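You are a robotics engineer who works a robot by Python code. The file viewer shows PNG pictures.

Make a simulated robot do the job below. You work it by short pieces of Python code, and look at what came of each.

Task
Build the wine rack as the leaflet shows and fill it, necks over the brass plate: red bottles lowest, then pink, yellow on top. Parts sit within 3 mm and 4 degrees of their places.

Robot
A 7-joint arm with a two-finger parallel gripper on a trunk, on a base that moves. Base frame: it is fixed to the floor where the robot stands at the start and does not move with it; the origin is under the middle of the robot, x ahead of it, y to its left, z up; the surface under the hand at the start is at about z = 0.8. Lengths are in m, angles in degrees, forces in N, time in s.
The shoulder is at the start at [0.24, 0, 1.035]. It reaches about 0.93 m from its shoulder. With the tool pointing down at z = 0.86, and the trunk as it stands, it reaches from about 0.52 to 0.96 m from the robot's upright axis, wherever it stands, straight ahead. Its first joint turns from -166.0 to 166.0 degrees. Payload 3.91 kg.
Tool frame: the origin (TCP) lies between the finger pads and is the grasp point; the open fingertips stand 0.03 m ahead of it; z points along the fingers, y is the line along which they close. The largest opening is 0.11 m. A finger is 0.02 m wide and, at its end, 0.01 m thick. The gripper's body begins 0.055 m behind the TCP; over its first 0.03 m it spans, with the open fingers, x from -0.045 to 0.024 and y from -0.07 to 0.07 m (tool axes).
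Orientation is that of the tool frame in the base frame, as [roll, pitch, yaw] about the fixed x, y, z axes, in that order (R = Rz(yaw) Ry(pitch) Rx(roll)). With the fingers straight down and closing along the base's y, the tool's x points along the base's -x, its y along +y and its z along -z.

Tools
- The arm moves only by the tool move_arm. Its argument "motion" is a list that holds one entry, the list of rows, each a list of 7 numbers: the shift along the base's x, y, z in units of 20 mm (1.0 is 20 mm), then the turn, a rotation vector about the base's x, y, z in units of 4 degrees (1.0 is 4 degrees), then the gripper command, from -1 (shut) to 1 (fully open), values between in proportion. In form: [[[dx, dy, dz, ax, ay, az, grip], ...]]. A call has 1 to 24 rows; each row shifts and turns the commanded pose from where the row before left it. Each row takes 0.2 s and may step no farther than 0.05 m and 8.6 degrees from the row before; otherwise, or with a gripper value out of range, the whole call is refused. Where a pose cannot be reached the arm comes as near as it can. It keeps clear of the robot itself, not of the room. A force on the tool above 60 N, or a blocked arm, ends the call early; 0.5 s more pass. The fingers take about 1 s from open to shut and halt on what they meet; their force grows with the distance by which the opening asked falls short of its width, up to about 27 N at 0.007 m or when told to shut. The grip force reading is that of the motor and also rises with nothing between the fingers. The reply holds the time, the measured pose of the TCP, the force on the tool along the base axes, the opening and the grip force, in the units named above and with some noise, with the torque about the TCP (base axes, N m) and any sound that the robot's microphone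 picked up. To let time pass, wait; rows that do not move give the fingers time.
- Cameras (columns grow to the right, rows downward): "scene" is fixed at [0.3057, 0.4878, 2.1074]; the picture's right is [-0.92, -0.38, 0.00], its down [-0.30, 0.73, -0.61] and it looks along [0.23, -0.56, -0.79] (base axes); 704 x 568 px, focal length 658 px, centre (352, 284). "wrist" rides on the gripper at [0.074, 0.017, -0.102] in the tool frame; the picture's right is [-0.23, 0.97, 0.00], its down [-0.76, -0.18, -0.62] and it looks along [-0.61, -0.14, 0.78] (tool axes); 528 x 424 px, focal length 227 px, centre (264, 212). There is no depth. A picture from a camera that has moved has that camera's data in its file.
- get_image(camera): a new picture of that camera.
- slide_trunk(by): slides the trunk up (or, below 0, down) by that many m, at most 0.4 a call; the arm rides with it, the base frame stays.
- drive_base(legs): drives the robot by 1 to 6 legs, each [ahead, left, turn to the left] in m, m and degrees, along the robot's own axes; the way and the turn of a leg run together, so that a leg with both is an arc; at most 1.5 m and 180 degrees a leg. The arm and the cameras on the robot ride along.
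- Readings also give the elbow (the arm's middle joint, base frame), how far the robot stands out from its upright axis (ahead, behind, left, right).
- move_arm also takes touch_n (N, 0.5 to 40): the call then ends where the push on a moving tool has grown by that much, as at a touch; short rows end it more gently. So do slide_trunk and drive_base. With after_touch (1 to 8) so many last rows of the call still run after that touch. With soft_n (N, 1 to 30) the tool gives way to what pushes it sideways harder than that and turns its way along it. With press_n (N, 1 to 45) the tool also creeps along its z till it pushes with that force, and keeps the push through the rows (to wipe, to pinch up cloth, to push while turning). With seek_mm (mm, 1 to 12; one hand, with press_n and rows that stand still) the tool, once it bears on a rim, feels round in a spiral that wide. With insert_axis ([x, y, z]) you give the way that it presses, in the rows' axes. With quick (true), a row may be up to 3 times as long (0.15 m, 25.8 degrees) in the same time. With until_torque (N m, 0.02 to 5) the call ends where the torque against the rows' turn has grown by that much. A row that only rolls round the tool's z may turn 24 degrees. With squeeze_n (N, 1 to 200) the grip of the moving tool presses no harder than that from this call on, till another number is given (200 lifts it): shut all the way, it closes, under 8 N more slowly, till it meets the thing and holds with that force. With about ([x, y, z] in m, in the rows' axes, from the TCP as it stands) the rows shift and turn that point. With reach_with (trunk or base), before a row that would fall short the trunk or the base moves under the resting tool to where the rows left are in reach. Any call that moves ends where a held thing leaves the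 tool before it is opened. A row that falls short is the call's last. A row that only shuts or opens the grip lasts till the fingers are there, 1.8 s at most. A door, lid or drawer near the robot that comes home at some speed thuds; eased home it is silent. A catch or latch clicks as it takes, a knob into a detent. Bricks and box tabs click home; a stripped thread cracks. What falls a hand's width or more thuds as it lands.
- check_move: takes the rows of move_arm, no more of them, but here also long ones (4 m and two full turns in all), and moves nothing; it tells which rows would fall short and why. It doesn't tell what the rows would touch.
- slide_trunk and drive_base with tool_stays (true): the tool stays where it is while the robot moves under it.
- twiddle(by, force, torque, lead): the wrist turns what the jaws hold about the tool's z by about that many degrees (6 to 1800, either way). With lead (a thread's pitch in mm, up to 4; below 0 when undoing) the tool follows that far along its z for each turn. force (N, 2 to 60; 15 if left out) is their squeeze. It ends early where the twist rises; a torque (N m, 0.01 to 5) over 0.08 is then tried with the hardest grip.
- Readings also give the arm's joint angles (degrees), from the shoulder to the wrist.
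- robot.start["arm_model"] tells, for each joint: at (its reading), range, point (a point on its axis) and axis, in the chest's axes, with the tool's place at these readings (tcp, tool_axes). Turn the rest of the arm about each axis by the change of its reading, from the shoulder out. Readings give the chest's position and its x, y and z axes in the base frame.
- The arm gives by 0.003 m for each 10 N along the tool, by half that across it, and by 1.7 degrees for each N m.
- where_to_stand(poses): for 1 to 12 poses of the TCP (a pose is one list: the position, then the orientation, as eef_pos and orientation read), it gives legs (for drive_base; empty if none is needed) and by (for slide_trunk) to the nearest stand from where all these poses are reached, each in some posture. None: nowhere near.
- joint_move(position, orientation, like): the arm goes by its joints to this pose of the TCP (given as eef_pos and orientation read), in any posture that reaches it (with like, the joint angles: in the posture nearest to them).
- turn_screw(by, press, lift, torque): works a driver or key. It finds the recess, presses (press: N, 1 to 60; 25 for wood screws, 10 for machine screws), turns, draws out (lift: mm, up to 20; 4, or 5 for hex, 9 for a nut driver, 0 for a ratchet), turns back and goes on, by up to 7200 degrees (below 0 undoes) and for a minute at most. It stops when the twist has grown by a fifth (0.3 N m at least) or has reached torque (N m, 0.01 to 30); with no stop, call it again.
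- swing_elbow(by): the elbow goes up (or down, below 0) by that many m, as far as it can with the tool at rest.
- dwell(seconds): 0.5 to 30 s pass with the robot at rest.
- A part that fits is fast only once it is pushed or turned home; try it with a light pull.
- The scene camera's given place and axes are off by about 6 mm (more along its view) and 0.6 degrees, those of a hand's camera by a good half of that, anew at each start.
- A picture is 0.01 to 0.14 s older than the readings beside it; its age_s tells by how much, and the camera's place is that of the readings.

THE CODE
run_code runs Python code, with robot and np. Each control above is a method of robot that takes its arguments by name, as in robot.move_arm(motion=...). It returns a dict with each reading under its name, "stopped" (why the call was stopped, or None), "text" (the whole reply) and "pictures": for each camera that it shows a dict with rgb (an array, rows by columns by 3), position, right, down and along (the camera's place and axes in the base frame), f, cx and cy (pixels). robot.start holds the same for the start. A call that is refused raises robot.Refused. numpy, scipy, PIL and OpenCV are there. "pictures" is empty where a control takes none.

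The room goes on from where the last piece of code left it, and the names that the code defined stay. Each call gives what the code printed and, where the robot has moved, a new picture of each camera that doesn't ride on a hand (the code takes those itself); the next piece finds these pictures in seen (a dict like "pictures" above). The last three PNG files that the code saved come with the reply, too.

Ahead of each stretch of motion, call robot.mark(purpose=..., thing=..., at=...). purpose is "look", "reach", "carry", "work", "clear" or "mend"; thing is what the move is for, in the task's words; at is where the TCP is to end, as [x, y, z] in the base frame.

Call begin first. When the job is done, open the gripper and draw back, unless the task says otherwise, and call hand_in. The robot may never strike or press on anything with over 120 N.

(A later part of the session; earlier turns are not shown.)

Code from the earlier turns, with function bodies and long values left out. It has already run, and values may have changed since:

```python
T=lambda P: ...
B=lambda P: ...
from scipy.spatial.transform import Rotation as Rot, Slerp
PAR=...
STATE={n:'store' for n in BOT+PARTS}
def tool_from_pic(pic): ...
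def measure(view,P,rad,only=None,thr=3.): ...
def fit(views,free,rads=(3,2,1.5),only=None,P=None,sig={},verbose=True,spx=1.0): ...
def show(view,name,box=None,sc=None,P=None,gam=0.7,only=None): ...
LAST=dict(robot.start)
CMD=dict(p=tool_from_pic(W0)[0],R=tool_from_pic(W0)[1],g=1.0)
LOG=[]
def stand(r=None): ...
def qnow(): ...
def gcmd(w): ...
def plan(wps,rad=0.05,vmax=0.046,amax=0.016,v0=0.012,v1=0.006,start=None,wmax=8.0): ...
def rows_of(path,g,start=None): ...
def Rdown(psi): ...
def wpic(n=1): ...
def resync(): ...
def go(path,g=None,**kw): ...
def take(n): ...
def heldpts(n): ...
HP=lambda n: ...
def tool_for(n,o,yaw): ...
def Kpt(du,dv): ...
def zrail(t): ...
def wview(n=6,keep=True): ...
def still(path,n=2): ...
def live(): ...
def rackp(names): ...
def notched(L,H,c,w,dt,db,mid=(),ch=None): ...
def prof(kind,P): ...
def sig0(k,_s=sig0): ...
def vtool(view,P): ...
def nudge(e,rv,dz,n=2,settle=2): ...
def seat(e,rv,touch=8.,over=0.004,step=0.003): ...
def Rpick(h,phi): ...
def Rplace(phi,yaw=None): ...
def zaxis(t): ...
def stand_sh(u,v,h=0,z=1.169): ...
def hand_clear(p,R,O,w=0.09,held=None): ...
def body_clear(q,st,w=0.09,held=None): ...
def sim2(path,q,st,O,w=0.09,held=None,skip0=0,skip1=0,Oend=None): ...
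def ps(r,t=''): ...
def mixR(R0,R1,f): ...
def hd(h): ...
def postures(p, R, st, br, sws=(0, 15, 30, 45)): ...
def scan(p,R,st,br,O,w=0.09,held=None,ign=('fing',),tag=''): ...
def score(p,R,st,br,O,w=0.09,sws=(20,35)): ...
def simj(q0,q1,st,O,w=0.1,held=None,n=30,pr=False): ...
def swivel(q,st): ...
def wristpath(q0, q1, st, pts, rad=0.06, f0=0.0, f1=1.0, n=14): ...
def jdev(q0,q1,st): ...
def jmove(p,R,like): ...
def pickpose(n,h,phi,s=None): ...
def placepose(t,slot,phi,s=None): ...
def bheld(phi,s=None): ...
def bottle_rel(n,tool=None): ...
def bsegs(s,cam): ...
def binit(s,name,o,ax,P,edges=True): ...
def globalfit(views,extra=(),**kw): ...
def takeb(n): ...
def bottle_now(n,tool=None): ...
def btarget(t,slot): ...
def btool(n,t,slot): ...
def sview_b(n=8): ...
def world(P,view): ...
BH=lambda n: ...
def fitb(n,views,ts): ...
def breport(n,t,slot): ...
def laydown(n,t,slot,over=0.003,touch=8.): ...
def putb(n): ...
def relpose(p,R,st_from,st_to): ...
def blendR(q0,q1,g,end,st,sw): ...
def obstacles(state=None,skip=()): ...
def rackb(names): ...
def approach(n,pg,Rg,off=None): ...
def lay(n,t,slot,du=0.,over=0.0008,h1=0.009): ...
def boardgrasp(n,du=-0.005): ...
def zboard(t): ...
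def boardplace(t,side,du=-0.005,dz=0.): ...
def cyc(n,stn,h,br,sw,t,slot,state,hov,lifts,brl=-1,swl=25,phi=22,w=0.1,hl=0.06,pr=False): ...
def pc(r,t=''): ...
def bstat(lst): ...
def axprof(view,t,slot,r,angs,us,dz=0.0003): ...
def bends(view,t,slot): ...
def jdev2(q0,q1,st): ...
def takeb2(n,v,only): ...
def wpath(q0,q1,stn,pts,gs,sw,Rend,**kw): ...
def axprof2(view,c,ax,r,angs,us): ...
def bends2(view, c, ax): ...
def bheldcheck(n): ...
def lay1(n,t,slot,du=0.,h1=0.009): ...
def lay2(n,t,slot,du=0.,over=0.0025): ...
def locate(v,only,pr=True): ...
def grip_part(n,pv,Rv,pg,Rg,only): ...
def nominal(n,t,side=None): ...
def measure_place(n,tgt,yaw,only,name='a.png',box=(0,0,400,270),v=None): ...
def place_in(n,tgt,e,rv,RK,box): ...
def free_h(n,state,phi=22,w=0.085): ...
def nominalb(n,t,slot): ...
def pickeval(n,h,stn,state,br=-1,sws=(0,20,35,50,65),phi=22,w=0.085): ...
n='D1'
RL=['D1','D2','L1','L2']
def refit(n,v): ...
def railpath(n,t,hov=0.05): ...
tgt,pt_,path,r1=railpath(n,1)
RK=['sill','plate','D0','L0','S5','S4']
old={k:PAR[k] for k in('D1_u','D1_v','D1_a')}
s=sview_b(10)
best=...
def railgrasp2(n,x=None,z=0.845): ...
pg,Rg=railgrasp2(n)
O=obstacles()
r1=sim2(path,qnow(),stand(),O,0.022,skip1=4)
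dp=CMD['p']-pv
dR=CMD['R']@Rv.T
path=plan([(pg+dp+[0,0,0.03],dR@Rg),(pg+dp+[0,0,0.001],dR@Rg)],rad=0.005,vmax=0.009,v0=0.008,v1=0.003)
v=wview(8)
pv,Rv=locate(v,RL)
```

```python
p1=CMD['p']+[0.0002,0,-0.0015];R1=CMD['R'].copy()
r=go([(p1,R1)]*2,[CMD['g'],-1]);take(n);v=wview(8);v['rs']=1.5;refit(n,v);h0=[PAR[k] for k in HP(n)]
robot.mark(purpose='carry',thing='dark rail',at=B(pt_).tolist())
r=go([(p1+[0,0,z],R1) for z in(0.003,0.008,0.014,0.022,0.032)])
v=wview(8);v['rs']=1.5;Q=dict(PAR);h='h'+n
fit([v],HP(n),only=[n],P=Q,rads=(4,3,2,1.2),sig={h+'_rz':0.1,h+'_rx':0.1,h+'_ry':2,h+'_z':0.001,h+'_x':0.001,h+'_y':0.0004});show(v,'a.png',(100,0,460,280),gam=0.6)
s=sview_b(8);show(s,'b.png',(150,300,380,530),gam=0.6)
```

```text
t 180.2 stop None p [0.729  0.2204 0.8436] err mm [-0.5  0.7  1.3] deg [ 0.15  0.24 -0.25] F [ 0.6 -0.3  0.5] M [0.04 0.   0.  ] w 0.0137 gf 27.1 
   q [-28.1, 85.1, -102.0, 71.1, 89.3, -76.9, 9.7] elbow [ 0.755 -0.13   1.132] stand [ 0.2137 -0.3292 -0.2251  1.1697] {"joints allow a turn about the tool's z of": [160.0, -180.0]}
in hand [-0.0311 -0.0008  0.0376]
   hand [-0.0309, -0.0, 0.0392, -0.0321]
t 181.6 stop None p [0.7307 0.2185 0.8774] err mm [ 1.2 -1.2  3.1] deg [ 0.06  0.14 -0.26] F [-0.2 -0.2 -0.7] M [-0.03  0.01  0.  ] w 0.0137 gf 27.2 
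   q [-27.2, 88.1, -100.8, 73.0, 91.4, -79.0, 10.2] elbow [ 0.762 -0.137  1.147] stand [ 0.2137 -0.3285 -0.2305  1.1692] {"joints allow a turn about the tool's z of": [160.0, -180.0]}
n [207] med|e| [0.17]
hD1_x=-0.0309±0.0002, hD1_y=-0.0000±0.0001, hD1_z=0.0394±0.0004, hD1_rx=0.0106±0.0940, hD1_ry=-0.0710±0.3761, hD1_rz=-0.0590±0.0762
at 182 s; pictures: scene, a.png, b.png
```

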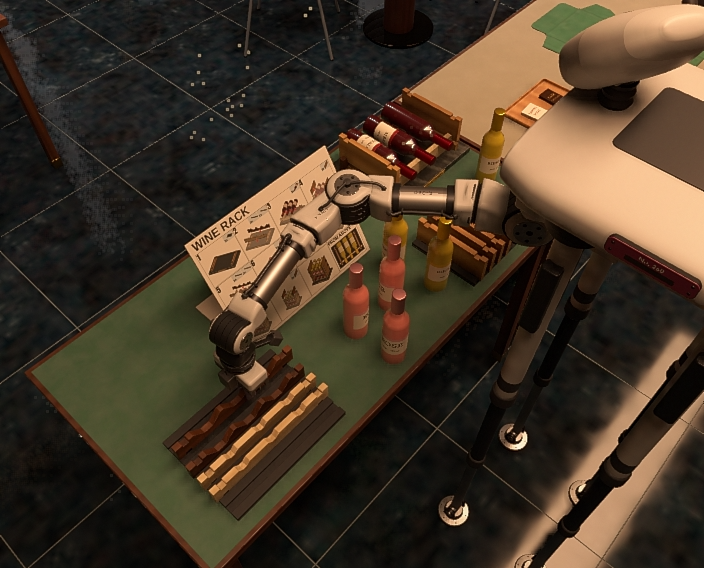

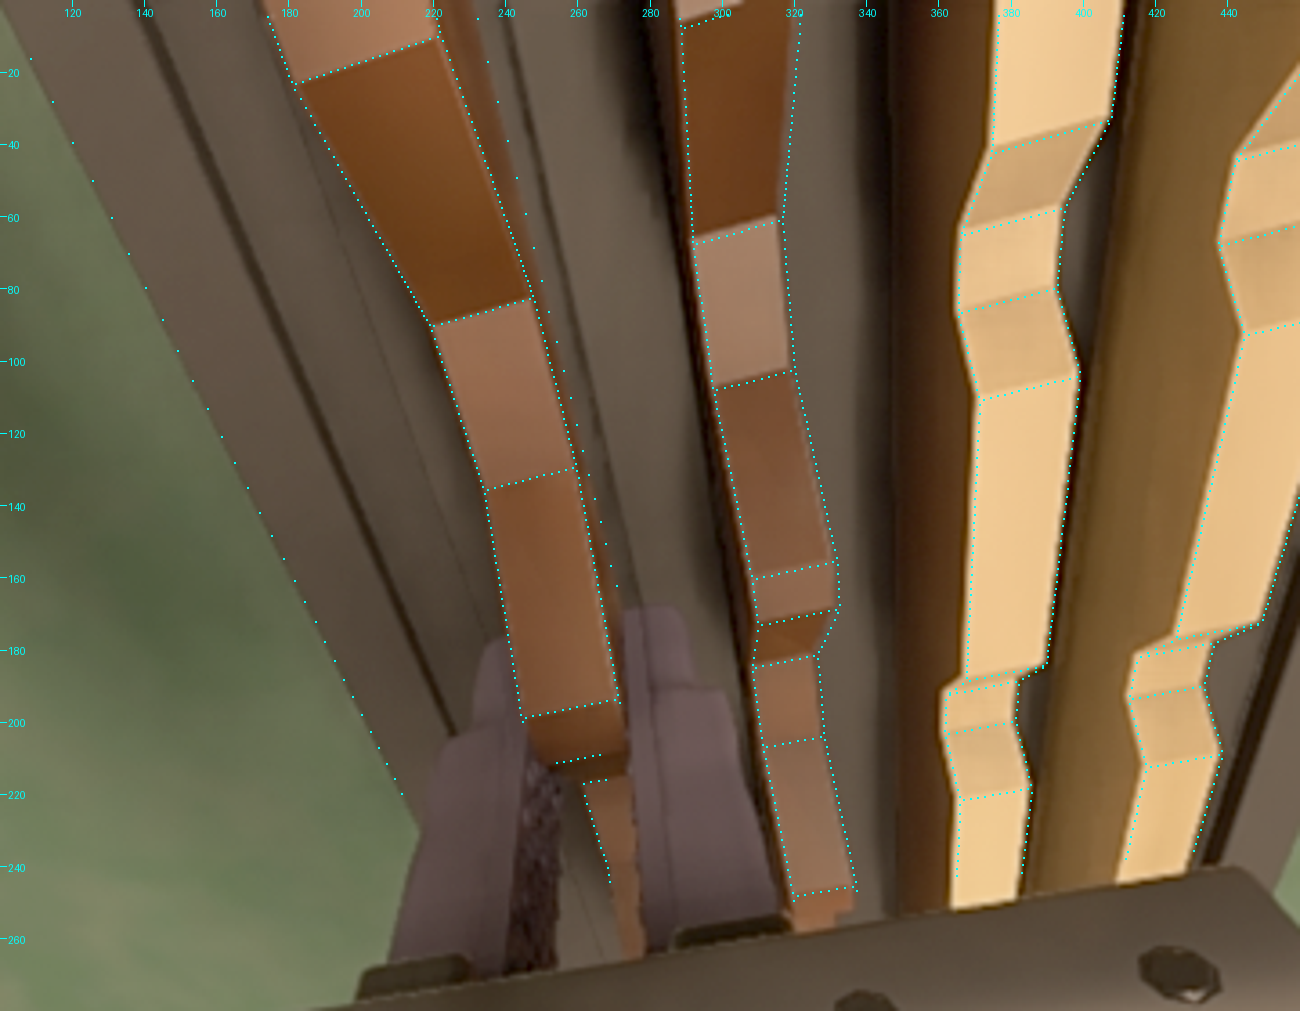

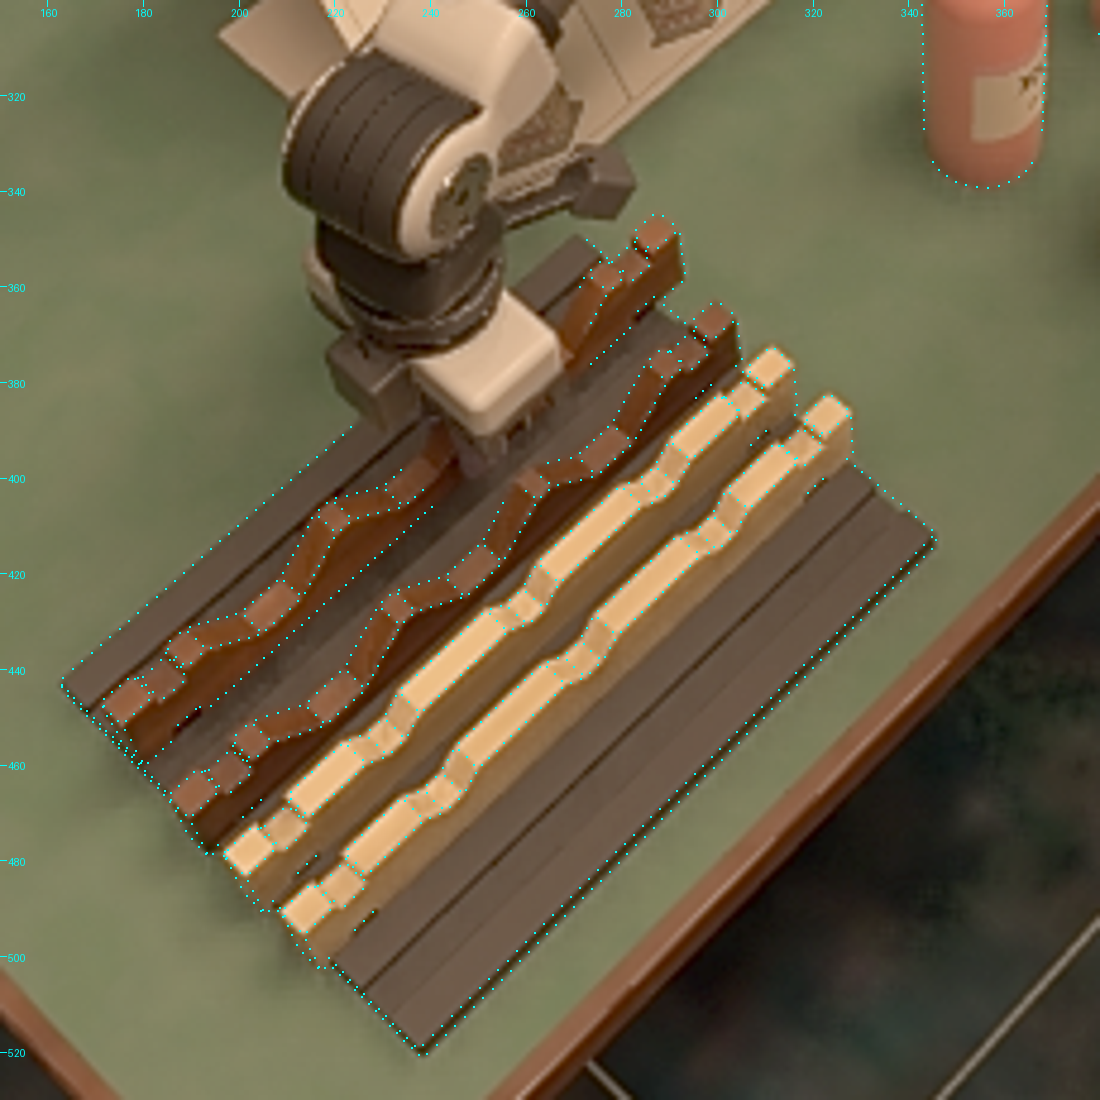

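```python
def railpath(n,t,hov=0.045,up=0.05):
    tgt=Kpt(0.0775 if n[0]=='D' else -0.0775,0)+[0,0,zrail(t)];pt_,Rt=tool_for(n,tgt,PAR['K_a']);O=obstacles();held=heldpts(n)
    p,R=tool_from_pic(wpic());dp=(CMD['p']-p)*[0.3,0.3,1];dR=CMD['R']@R.T;p0=CMD['p'].copy()
    zc=pt_[2]+0.09
    W=[(p0+[0,0,up],CMD['R']),(np.array([0.83,0.08,1.04 if n[0]=='D' else 1.07]),CMD['R']),(np.array([0.86,-0.535 if n[0]=='D' else -0.45,zc]),dR@Rt),(pt_+dp+[0,0,hov+0.025],dR@Rt),(pt_+dp+[0,0,hov],dR@Rt)]
    for am in(0.016,0.02,0.025,0.032):
        path=plan(W,rad=[0.04,0.12,0.12,0.03],v0=0.012,v1=0.006,vmax=0.0497,amax=am)
        if len(path)<=24: break
    r1=sim2(path,qnow(),stand(),O,0.014,held,skip0=2,skip1=2);ps(r1,am);hc=[hand_clear(a-dp,b,O,0.014,held) for a,b in path];print([(c[0],c[2]) for c in hc])
    return tgt,pt_,path,r1
tgt,pt_,path,r1=railpath(n,1)
assert len(path)<=24 and r1['worst'][0]>0.03
r=go(path)
if r['stopped']: resync()
else: v,e,rv=measure_place(n,tgt,PAR['K_a'],RK,box=(0,0,528,300))
```

```text
0.025 {'q': [54.0, 92.0, -89.0, 56.0, 91.0, -92.0, -88.0], 'worst': (0.052, 'held', 'S5', 21), 'self': (0.077, 'upper', 'self', 16), 'err': np.float64(0.0), 'dq': 13, 'n': 24, 'lim': 20}
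[(0.024, 'D2'), (0.056, 'D2'), (0.094, 'D2'), (0.097, 'P2'), (0.091, 'leaf'), (0.086, 'leaf'), (0.083, 'leaf'), (0.08, 'leaf'), (0.078, 'leaf'), (0.071, 'Y2'), (0.07, 'Y2'), (0.069, 'Y2'), (0.065, 'Y2'), (0.066, 'Y2'), (0.075, 'leaf'), (0.073, 'leaf'), (0.066, 'leaf'), (0.06, 'leaf'), (0.069, 'S4'), (0.064, 'S4'), (0.059, 'S4'), (0.055, 'S4'), (0.039, 'S4'), (0.028, 'S4')]
t 182.8 stop stopped in row 5: the held thing left the tool; the commanded pose is now the measured one p [0.7583 0.1807 0.9609] err mm [-297.   803.   -33.8] deg [ 0.4  -0.05 -0.15] F [-0.5 -0.9 -0.7] M [ 0.03 -0.01  0.03] w 0.0 gf 20.8 
   q [-19.3, 95.0, -96.1, 80.6, 95.8, -84.5, 9.4] elbow [ 0.781 -0.179  1.194] stand [ 0.2135 -0.3298 -0.2178  1.1661] {"joints allow a turn about the tool's z of": [160.0, -180.0], 'stopped in row 5': 'the held thing left the tool; the commanded pose is now the measured one'}
at 183 s; pictures: scene
```

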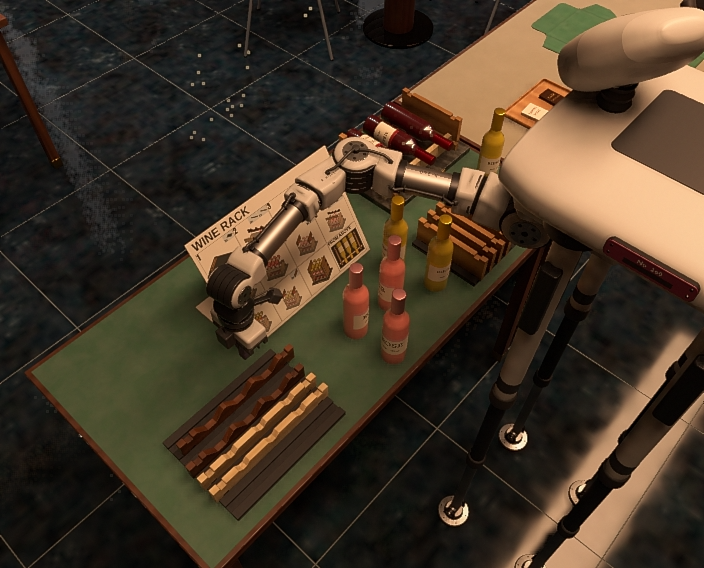

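```python
print(LAST['text']);STATE['D1']='store'
v=wview(10);s=sview_b(10)
show(v,'a.png',gam=0.6);show(s,'b.png',(150,300,380,530),gam=0.6)
rows=rows_of(path,CMD['g'],start=(p1+[0,0,0.032],R1));print(np.round(rows[:6],3))
```

```text
time_s: 182.8
eef_pos: [0.7762, -0.0822, 0.9598]
orientation: [-180.0, 0.3, -109.8]
contact_force: [-0.8, -0.7, -0.7]
ft_torque: [0.03, -0.02, 0.03]
gripper_width: 0.0
grasp_force: 20.8
joint angles: [-19.3, 95.0, -96.1, 80.6, 95.8, -84.5, 9.4]
elbow: [0.6763, -0.4291, 1.1936]
joints allow a turn about the tool's z of: [160.0, -180.0]
trunk travel left (down, up): [-0.683, -0.001]
robot x, y, heading: [0.0905, -0.3835, -19.7]
stands out: [0.632, 0.34, 0.557, 0.34]
chest position: [0.2229, -0.4294, 1.1661]
chest axes: [[0.9414, -0.3374, -0.0001], [0.3374, 0.9414, 0.0002], [0.0, -0.0002, 1.0]]
stopped in row 5: the held thing left the tool; the commanded pose is now the measured one
[[ 0.006 -0.02   0.935  0.     0.     0.    -1.   ]
 [ 0.219 -0.751  1.918  0.     0.     0.    -1.   ]
 [ 0.54  -1.856  1.486  0.     0.     0.    -1.   ]
 [ 0.561 -1.957  1.359  0.    -0.    -0.    -1.   ]
 [ 0.357 -2.113  1.175  0.    -0.    -0.    -1.   ]
 [ 0.024 -2.291  0.848  0.    -0.    -0.001 -1.   ]]
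at 183 s; pictures: a.png, b.png
```

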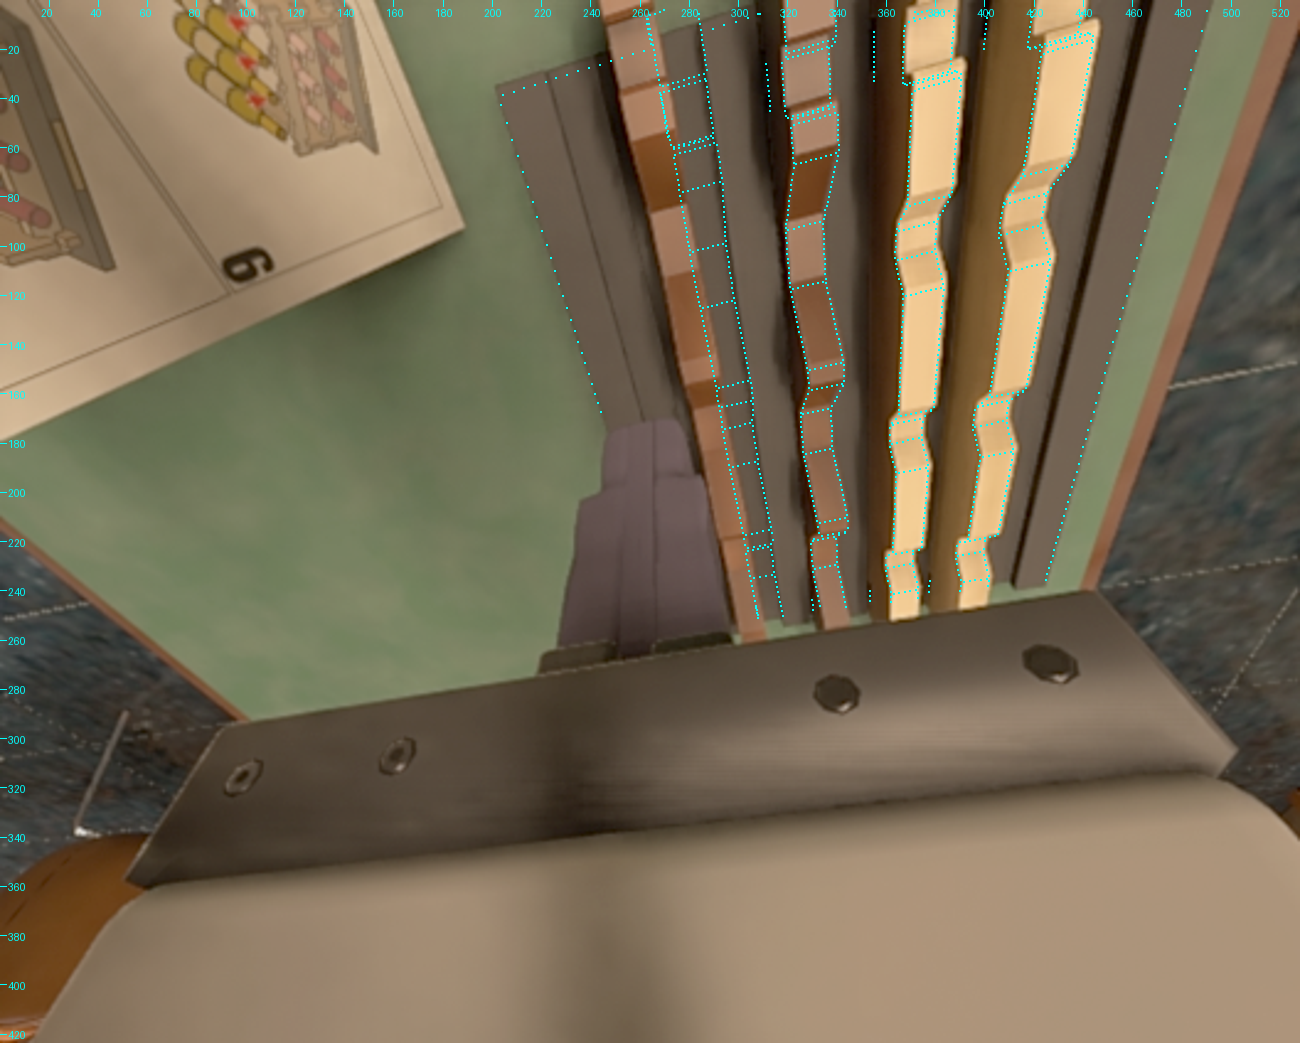

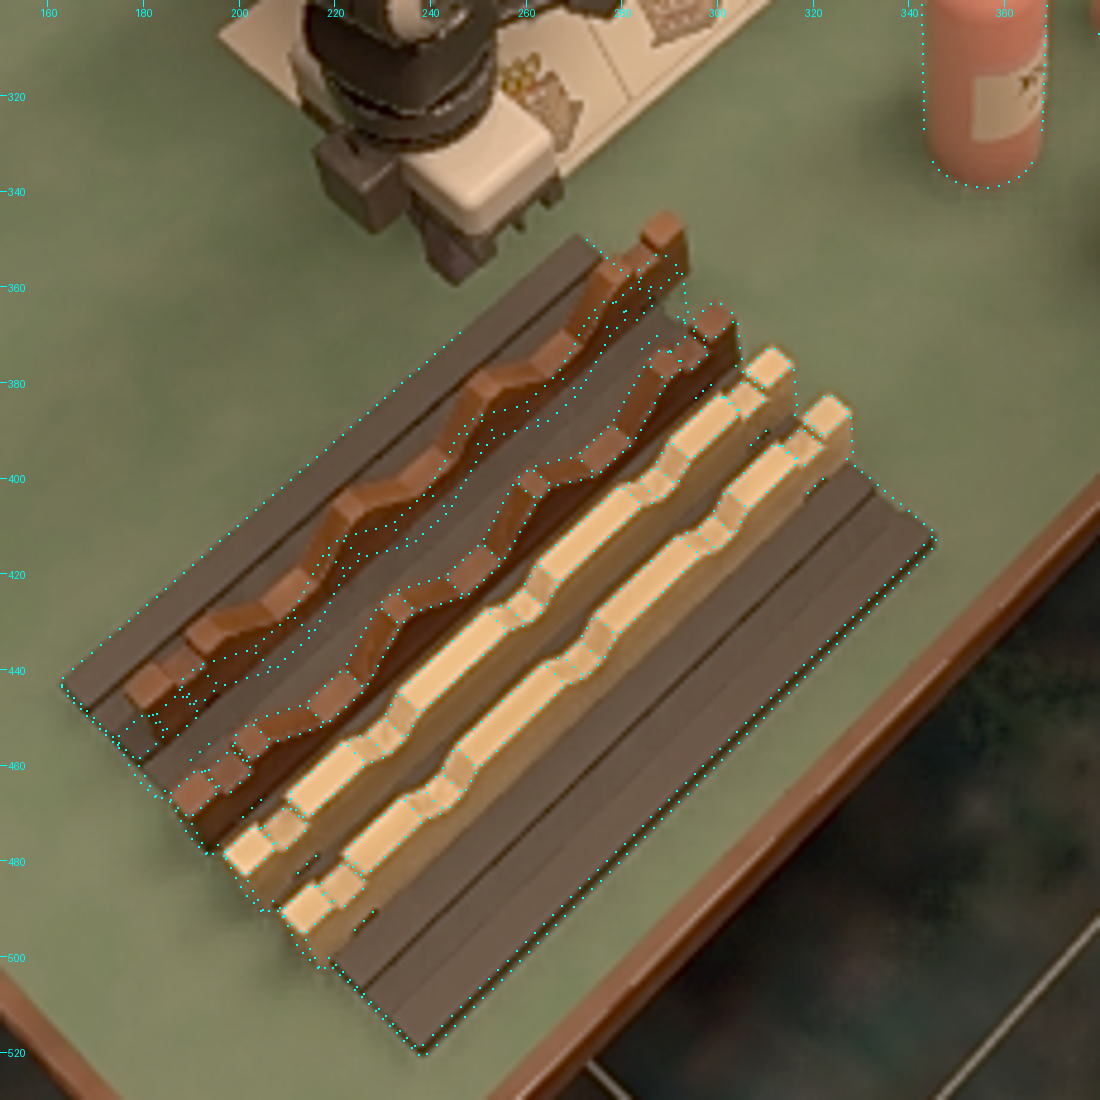

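```python
pv,Rv=locate(v,['D2','L1','L2'])
STATE['D1']='rack';best=None
for du in(0.010,0.014,0.018):
  for dv in(-0.008,-0.013,-0.018):
    Q=dict(PAR);Q.update(kD1_u=0.7298+du,kD1_v=0.2515+dv,kD1_z=0.8145,kD1_a=0.)
    fit([v,s],rackp(['D1']),only=['D1'],P=Q,rads=(2.5,1.5,0.8),verbose=False,sig={'kD1_u':0.005,'kD1_v':0.005,'kD1_z':0.003,'kD1_a':2});sc=measure(v,Q,1.0,['D1'])['w'].sum()+measure(s,Q,0.5,['D1'])['w'].sum();print(du,dv,round(sc),[round(Q[k],4) for k in rackp(['D1'])])
    if best is None or sc>best[0]: best=(sc,Q)
PAR.update({k:best[1][k] for k in rackp(['D1'])})
show(v,'a.png',(180,0,420,270),gam=0.6);show(s,'b.png',(150,300,380,530),gam=0.6)
for l in LOG[:24]: print(l['time_s'],np.round(T(l['eef_pos']),3),l['gripper_width'],l['grasp_force'],l['stopped'],np.round(T(l['contact_force']),1),np.round(T(l['ft_torque']),2))
```

```text
view off [-0.2, 2.9, -1.78, 0.03, -0.02, -0.01]
0.01 -0.008 96 [0.7398, 0.2435, 0.8145, 0.0]
0.01 -0.013 96 [0.7398, 0.2385, 0.8145, 0.0]
0.01 -0.018 96 [0.7398, 0.2335, 0.8145, 0.0]
0.014 -0.008 96 [0.7438, 0.2435, 0.8145, 0.0]
0.014 -0.013 96 [0.7438, 0.2385, 0.8145, 0.0]
0.014 -0.018 96 [0.7438, 0.2335, 0.8145, 0.0]
0.018 -0.008 96 [0.7478, 0.2435, 0.8145, 0.0]
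0.018 -0.013 96 [0.7478, 0.2385, 0.8145, 0.0]
0.018 -0.018 96 [0.7478, 0.2335, 0.8145, 0.0]
2.2 [ 0.551 -0.376  1.187] 0.1104 0.1 None [-0.3 -0.2  0.1] [-0.03 -0.01  0.01]
4.8 [ 0.739 -0.131  1.121] 0.1104 0.1 None [ 0.2  0.2 -0.2] [-0.01  0.01  0.  ]
8.0 [0.767 0.251 0.961] 0.0282 0.0 None [-0.4  0.1 -0.4] [-0.03  0.01 -0.01]
8.9 [0.768 0.252 0.962] 0.0282 0.1 None [-0.5 -0.6 -0.3] [-0.01  0.01  0.01]
10.5 [0.767 0.252 0.842] 0.0285 0.6 None [-1.3 -0.8  8.7] [-0.12  0.22 -0.03]
12.0 [0.765 0.215 0.847] 0.0242 0.0 None [-0.3  0.3  0. ] [ 0.04 -0.02  0.01]
13.2 [0.766 0.216 0.85 ] 0.0136 27.1 None [0.9 1.  3. ] [ 0.02 -0.02 -0.02]
16.0 [0.73  0.09  1.142] 0.0136 26.8 None [ 0.6  0.1 -0.6] [-0.01  0.02  0.  ]
19.4 [ 0.934 -0.486  1.141] 0.0136 26.5 None [-0.2 -0.2  0.6] [-0.06 -0.01 -0.01]
22.6 [ 1.058 -0.63   0.974] 0.0136 26.6 None [ 0.3  1.  -0.9] [-0.03 -0.   -0.03]
23.9 [ 1.056 -0.627  0.888] 0.0136 27.4 None [-0.   0.4 -0.3] [-0.02 -0.01  0.02]
24.4 [ 1.056 -0.631  0.886] 0.0136 26.7 None [-0.  -0.2 -0.4] [0.02 0.02 0.  ]
25.0 [ 1.056 -0.631  0.886] 0.0136 27.1 None [ 0.7 -0.7 -0.4] [-0.06 -0.02 -0.01]
26.6 [ 1.057 -0.63   0.88 ] 0.0136 26.7 stopped in row 6: the force on the tool changed by as much as was asked; the commanded pose now lies on the row's line, as far along as the tool got [ 1.1 -0.4 -1.3] [-0.08 -0.02  0.01]
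29.0 [ 1.058 -0.628  0.871] 0.0136 26.8 stopped in row 9: the force on the tool changed by as much as was asked; the commanded pose now lies on the row's line, as far along as the tool got [-0.  -0.2 -0.1] [-0.02  0.02  0.01]
30.0 [ 1.058 -0.629  0.87 ] 0.0136 27.2 None [-2.4 -0.5  5.6] [-0.01  0.15  0.02]
31.8 [ 1.057 -0.631  0.873] 0.0257 0.1 None [-0.1 -0.   0.4] [-0.01 -0.   -0.01]
37.6 [0.599 0.184 1.048] 0.0257 0.1 None [ 0.2 -0.6 -0.2] [0.   0.02 0.03]
39.5 [0.589 0.21  0.849] 0.0258 0.1 None [-0.2  0.6  4.6] [-0.04 -0.13 -0.04]
40.4 [0.588 0.211 0.853] 0.0136 26.5 None [0.7 0.8 0.4] [-0.01 -0.   -0.02]
45.7 [ 0.885 -0.563  1.125] 0.0135 27.4 None [-0.3  0.4 -1.1] [-0.05  0.03  0.02]
47.9 [ 0.905 -0.632  0.897] 0.0135 27.3 None [-0.1  0.7 -1.7] [-0.07 -0.    0.02]
48.8 [ 0.901 -0.634  0.894] 0.0135 26.7 None [ 0.3 -0.2 -0.8] [-0.05 -0.01  0.01]
51.0 [ 0.902 -0.634  0.873] 0.0135 27.3 None [-1.3  0.7  3.8] [-0.02 -0.01  0.  ]
at 183 s; pictures: a.png, b.png
```

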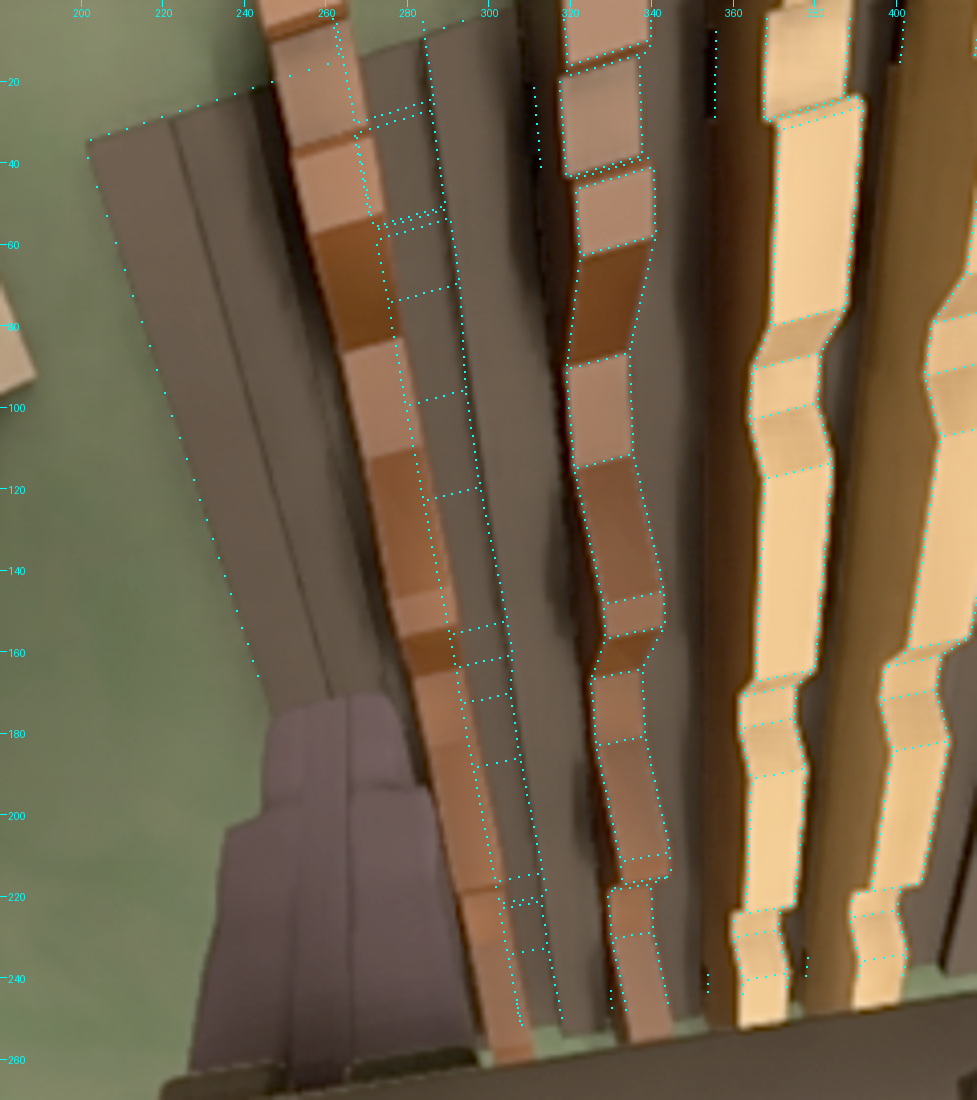

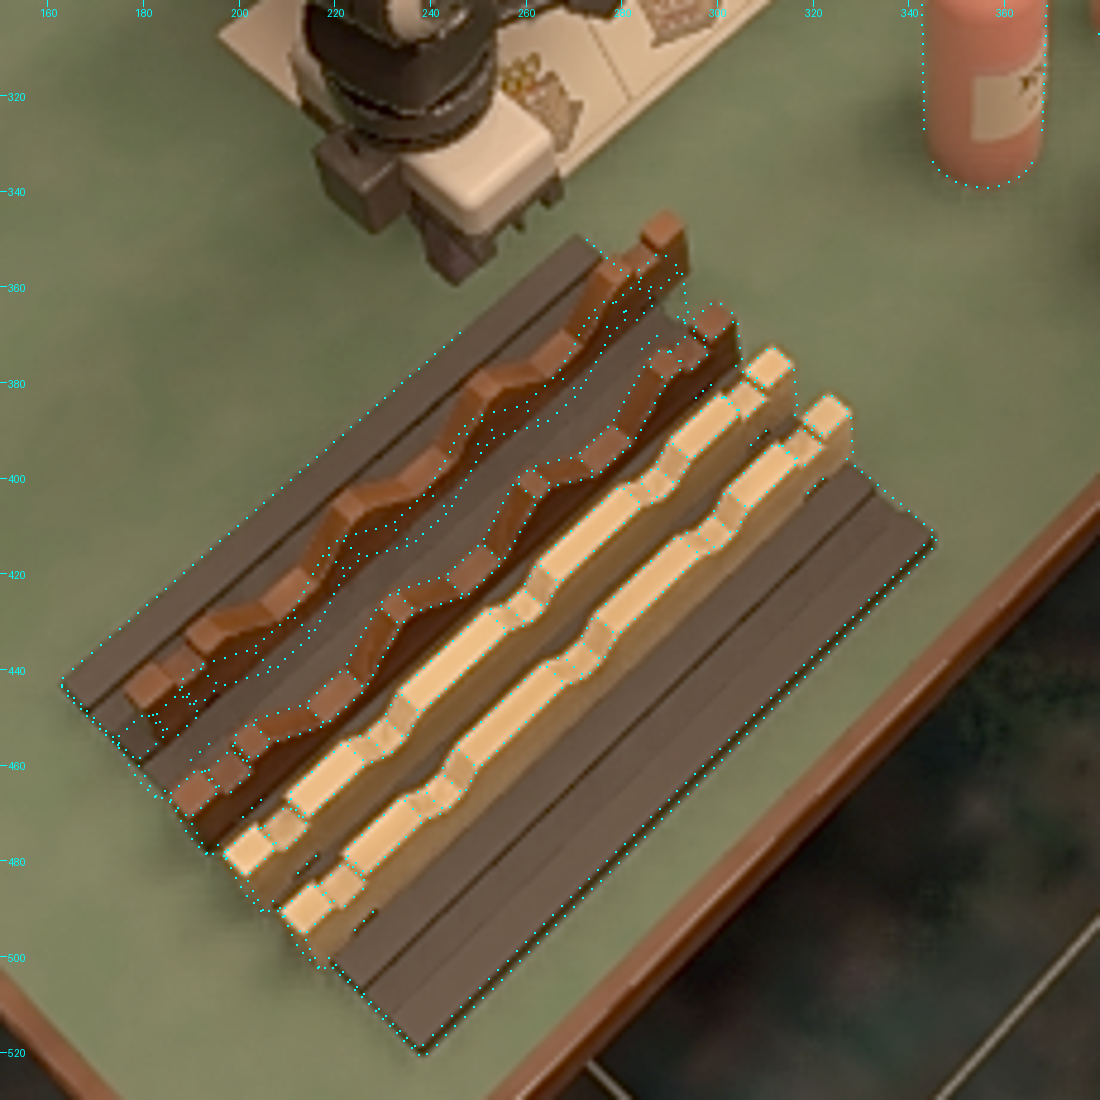

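```python
PAR.update(kD1_u=0.743,kD1_v=0.24,kD1_z=0.8145,kD1_a=0.)
v=wview(10);s=sview_b(10);pv,Rv=locate(v,['D2','L1','L2']);print(tool_from_pic(wpic())[0],robot.get_image(camera='wrist')['text'][:200])
best=None
for du in(0.010,0.014):
  for dv in(-0.008,-0.012,-0.016):
    Q=dict(PAR);Q.update(kD1_u=0.7298+du,kD1_v=0.2515+dv,kD1_z=0.8145,kD1_a=0.)
    fit([v,s],rackp(['D1']),only=['D1'],P=Q,rads=(2.5,1.5,0.8),verbose=False,sig={'kD1_u':0.005,'kD1_v':0.005,'kD1_z':0.003,'kD1_a':2});sc=measure(v,Q,1.0,['D1'])['w'].sum()+measure(s,Q,0.5,['D1'])['w'].sum();print(du,dv,round(sc),[round(Q[k],4) for k in rackp(['D1'])])
    if best is None or sc>best[0]: best=(sc,Q)
PAR.update({k:best[1][k] for k in rackp(['D1'])})
show(v,'a.png',(180,0,420,270),gam=0.6);show(s,'b.png',(150,300,380,530),gam=0.6)
```

```text
view off [-0.2, 2.9, -1.78, 0.03, -0.02, -0.01]
[0.7583 0.1807 0.9609] taken
0.01 -0.008 221 [0.7414, 0.2423, 0.8144, -0.05]
0.01 -0.012 356 [0.7414, 0.2363, 0.8141, -0.0246]
0.01 -0.016 356 [0.7414, 0.2362, 0.8142, -0.026]
0.014 -0.008 218 [0.7414, 0.2451, 0.8144, -0.0744]
0.014 -0.012 355 [0.7414, 0.2363, 0.8141, -0.0268]
0.014 -0.016 356 [0.7414, 0.2362, 0.8142, -0.0282]
at 183 s; pictures: a.png, b.png
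```

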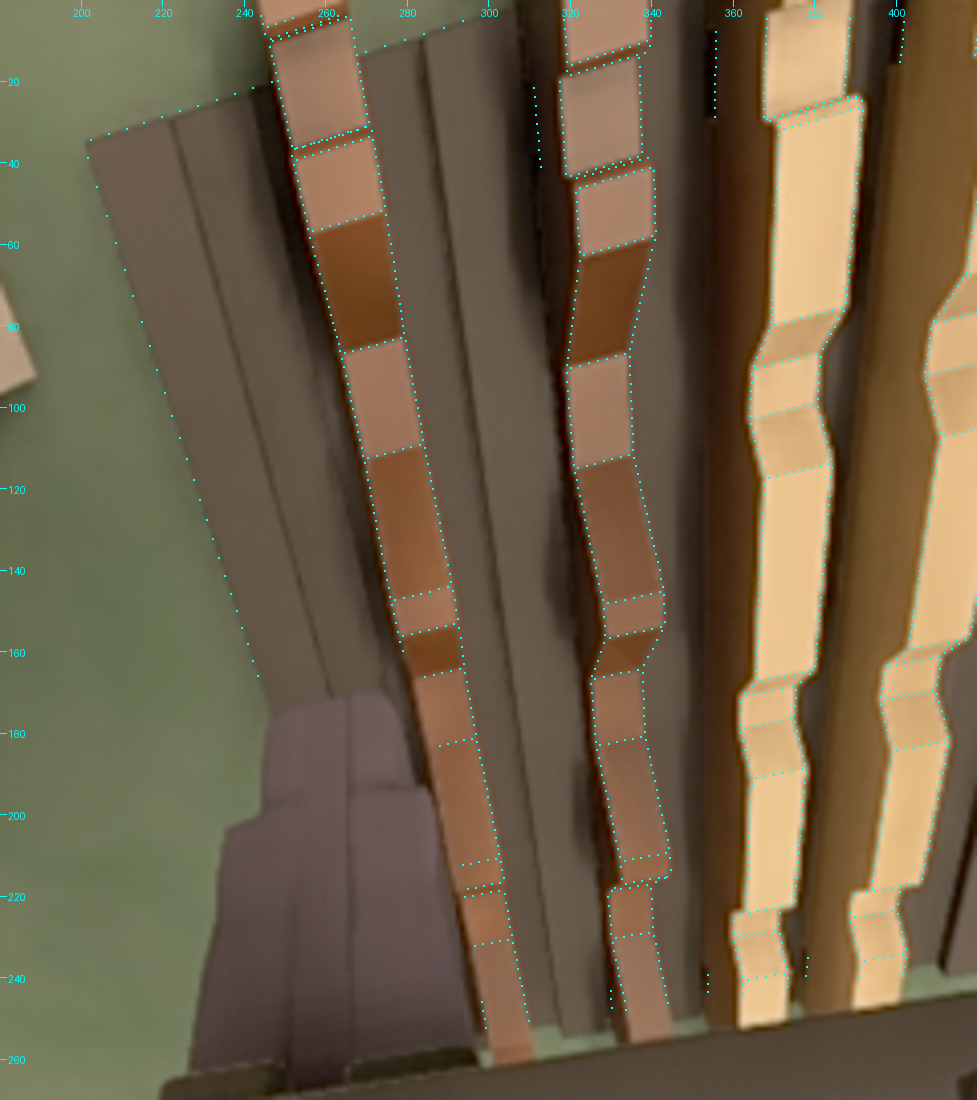

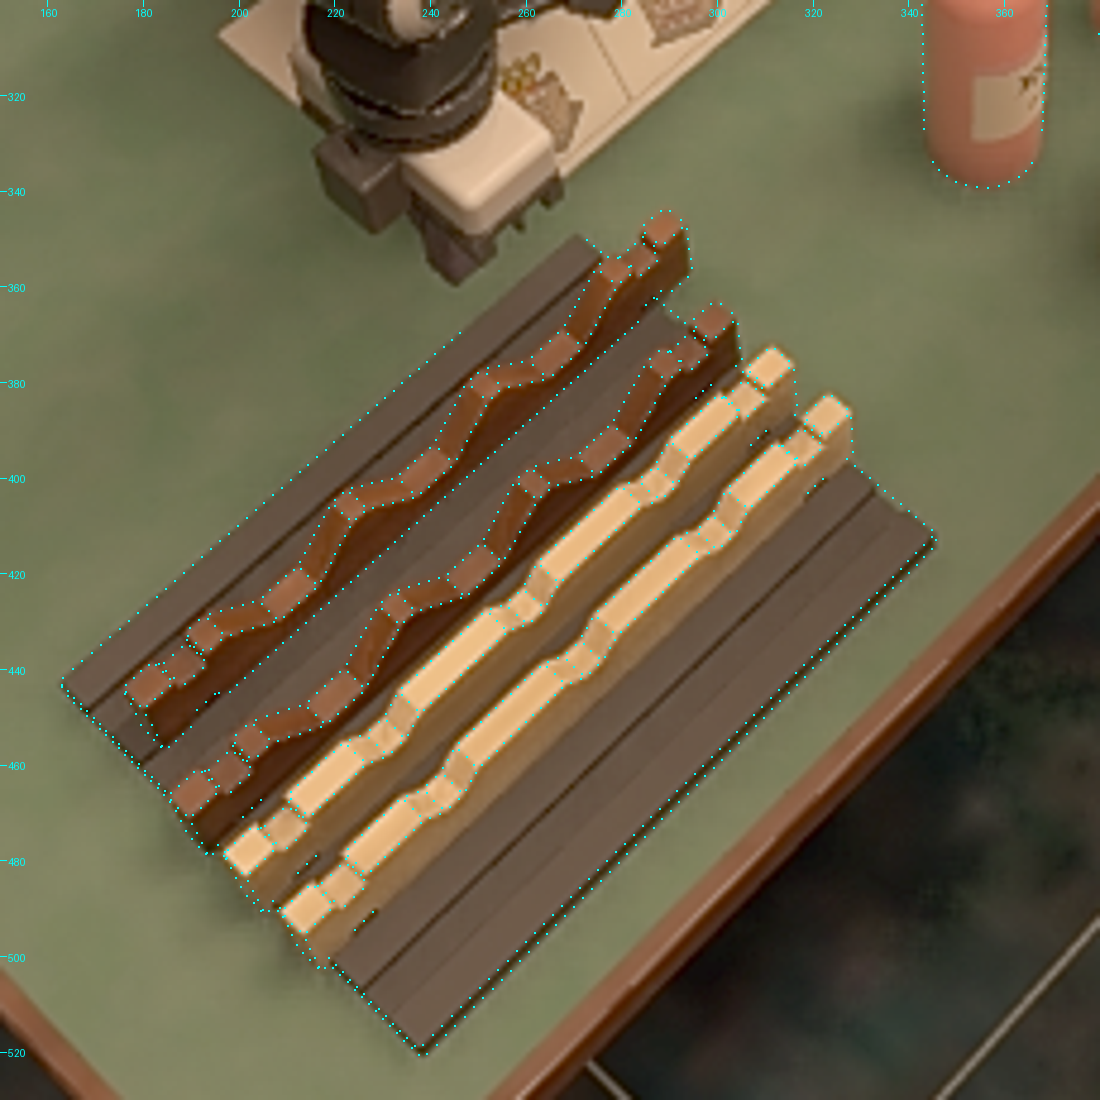

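```python
resync();Rg=Rdown(-90+PAR['kD1_a']);pg=np.array([PAR['kD1_u'],PAR['kD1_v'],0.8465])+Rg[:,0]*0.016;O=obstacles()
robot.mark(purpose='mend',thing='dark rail',at=B(pg).tolist())
path=still(plan([(pg+[0,0,0.085],Rg),(pg+[0,0,0.045],Rg)],rad=0.04,vmax=0.03,v1=0.003),2)
r1=sim2(path,qnow(),stand(),O,0.034,skip1=4);ps(r1);assert r1['worst'][0]>0.02
r=go(path,gcmd(0.034))
v=wview(8);pv,Rv=locate(v,RL);print('seen off grasp',((pv-pg)*1e3).round(1),np.degrees(Rot.from_matrix(Rv@Rg.T).as_rotvec()).round(2))
dp=CMD['p']-pv;dR=CMD['R']@Rv.T
path=plan([(pg+dp+[0,0,0.033],dR@Rg),(pg+dp,dR@Rg)],rad=0.005,vmax=0.012,v0=0.008,v1=0.003)
r=go(still(path,2))
v=wview(8);pv,Rv=locate(v,RL);print('seen off grasp',((pv-pg)*1e3).round(1),np.degrees(Rot.from_matrix(Rv@Rg.T).as_rotvec()).round(2));show(v,'a.png',(100,0,460,280),gam=0.6)
```

```text
{'q': [-27.0, 89.0, -100.0, 71.0, 92.0, -80.0, 8.0], 'worst': (0.031, 'fing', 'D1', 2), 'self': (0.134, 'upper', 'self', 1), 'err': np.float64(0.0), 'dq': 4, 'n': 7, 'lim': 30}
t 184.3 stop None p [0.7426 0.2212 0.8901] err mm [ 1.2  0.9 -1.4] deg [ 0.14 -0.07 -0.33] F [-0.3 -0.3  0. ] M [-0.02 -0.01  0.  ] w 0.034 gf 0.0 
   q [-27.0, 88.8, -99.5, 71.5, 91.9, -80.4, 8.5] elbow [ 0.76  -0.136  1.157] stand [ 0.2134 -0.3299 -0.2251  1.1661] {'mean force': [-0.77, -0.04, -0.01], "joints allow a turn about the tool's z of": [160.0, -180.0]}
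view off [-0.57, -0.11, 0.37, 0.05, 0.01, 0.11]
seen off grasp [ 0.4  1.  44. ] [ 0.19 -0.06 -0.22]
t 185.8 stop None p [0.7436 0.2216 0.8471] err mm [ 2.6  2.3 -0.4] deg [-0.04  0.31 -0.02] F [-0.1  1.  -0.9] M [0.01 0.   0.03] w 0.034 gf 0.1 
   q [-28.1, 84.9, -101.6, 68.6, 89.9, -77.4, 6.8] elbow [ 0.753 -0.131  1.13 ] stand [ 0.213  -0.3295 -0.2251  1.1697] {'mean force': [-0.14, -0.35, -0.16], "joints allow a turn about the tool's z of": [160.0, -170.0]}
view off [-0.23, -1.07, -0.4, 0.06, -0.02, 0.09]
seen off grasp [1.8 0.4 0.3] [-0.17  0.35  0.29]
at 186 s; pictures: scene, a.png
```

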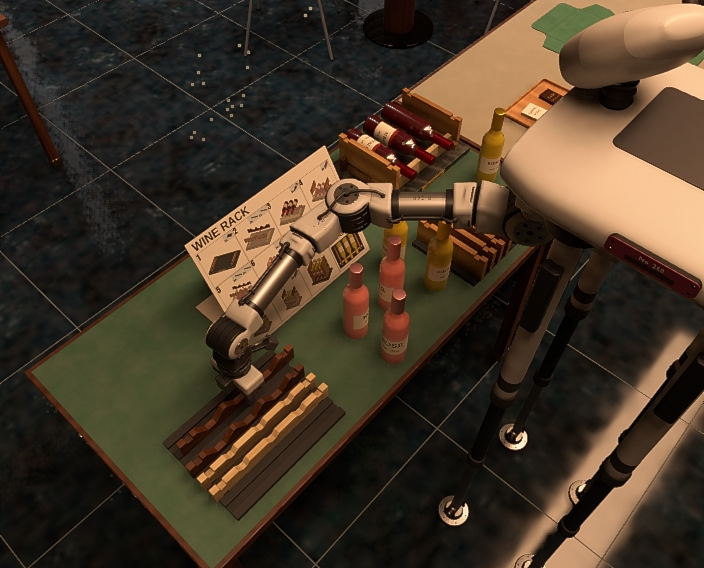

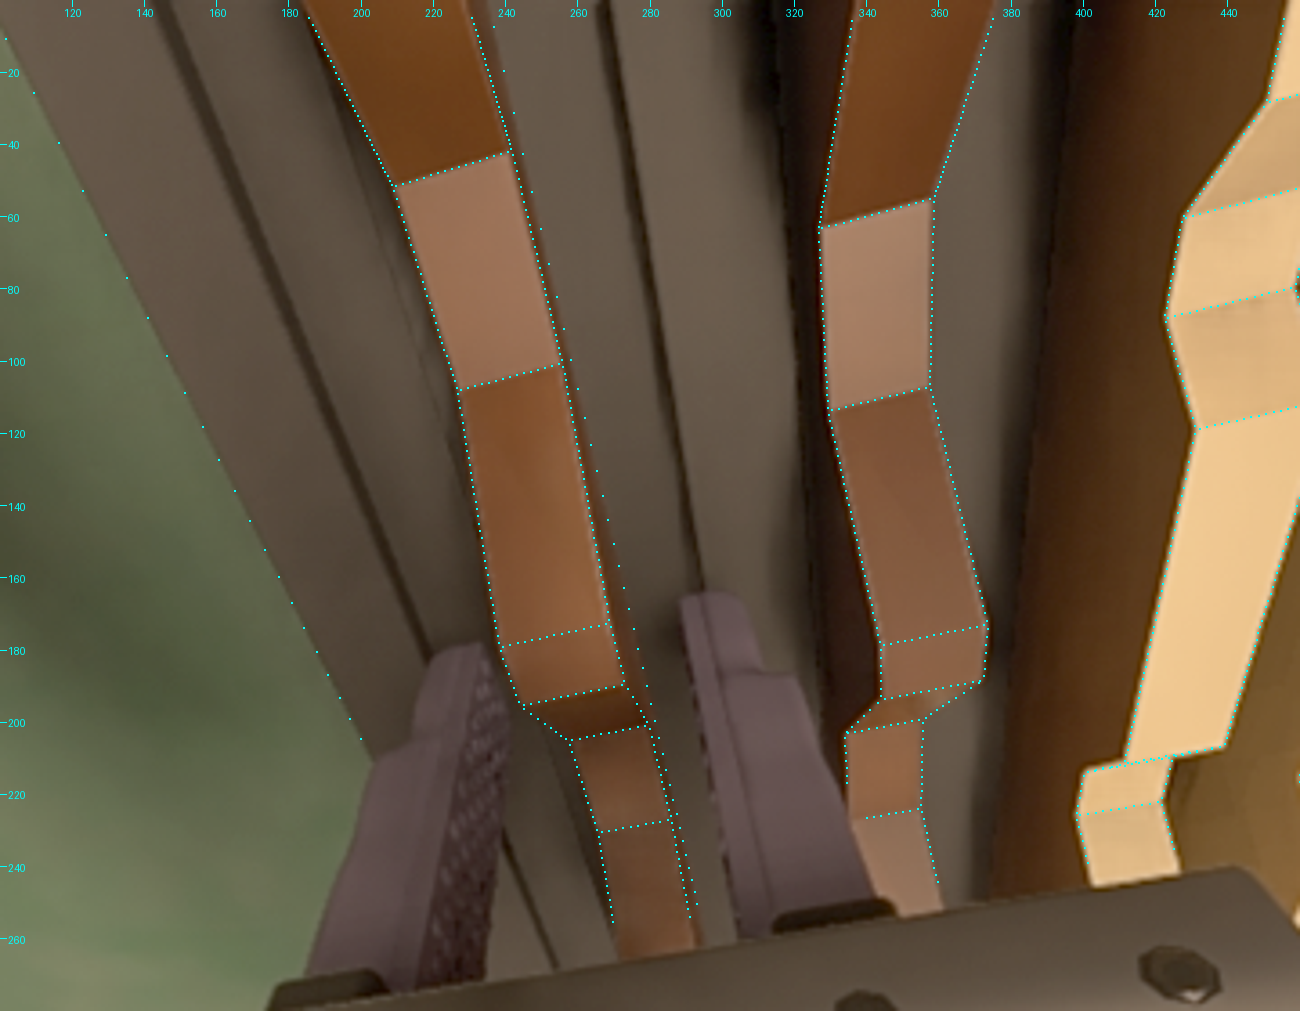

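```python
p1=CMD['p']+[-0.0008,0,0];R1=CMD['R'].copy()
r=go([(p1,R1)]*2,[CMD['g'],-1])
p,R=tool_from_pic(wpic());o=R.T@(np.array([PAR['kD1_u'],PAR['kD1_v'],PAR['kD1_z']])-p);PAR.update(hD1_x=o[0],hD1_y=0.,hD1_z=o[2],hD1_rx=0.,hD1_ry=0.,hD1_rz=0.);STATE[n]='hand';print(o)
v=wview(8);v['rs']=1.5;refit(n,v)
robot.mark(purpose='carry',thing='dark rail',at=B(pt_).tolist())
path=plan([(p1+[0,0,0.11],R1)],v0=0.004,amax=0.006,vmax=0.025,v1=0.01);print(np.round([a[2]-p1[2] for a,b in path],3))
r=go(path)
if r['stopped']: resync()
v=wview(8);v['rs']=1.5;Q=dict(PAR);h='h'+n
fit([v],HP(n),only=[n],P=Q,rads=(4,3,2,1.2),sig={h+'_rz':0.1,h+'_rx':0.1,h+'_ry':2,h+'_z':0.001,h+'_x':0.001,h+'_y':0.0004});show(v,'a.png',(100,0,460,280),gam=0.6)
```

```text
t 187.2 stop None p [0.7433 0.2222 0.8472] err mm [ 3.1  2.9 -0.3] deg [0.09 0.26 0.02] F [-0.4 -0.   2.5] M [-0.23 -0.02 -0.05] w 0.0133 gf 27.0 
   q [-28.1, 84.9, -101.6, 68.8, 89.8, -77.5, 7.0] elbow [ 0.753 -0.131  1.13 ] stand [ 0.213  -0.3295 -0.2251  1.1697] {"joints allow a turn about the tool's z of": [160.0, -180.0]}
[-0.0141  0.0016  0.033 ]
   hand [-0.0156, -0.0, 0.0334, 0.043]
[0.004 0.014 0.029 0.048 0.067 0.082 0.095 0.104 0.11 ]
t 189.4 stop None p [0.7398 0.222  0.9549] err mm [-0.3  2.7 -2.5] deg [-0.01  0.34  0.02] F [-0.2 -0.1 -1.3] M [ 0.   -0.03  0.01] w 0.0133 gf 26.7 
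   q [-26.5, 93.5, -96.3, 72.7, 95.7, -85.2, 8.3] elbow [ 0.762 -0.137  1.189] stand [ 0.2131 -0.3294 -0.2251  1.1697] {"joints allow a turn about the tool's z of": [160.0, -180.0]}
n [206] med|e| [0.22]
hD1_x=-0.0157±0.0002, hD1_y=-0.0000±0.0001, hD1_z=0.0332±0.0007, hD1_rx=-0.0071±0.0952, hD1_ry=-0.1886±0.5254, hD1_rz=0.0580±0.0863
at 189 s; pictures: scene, a.png
```

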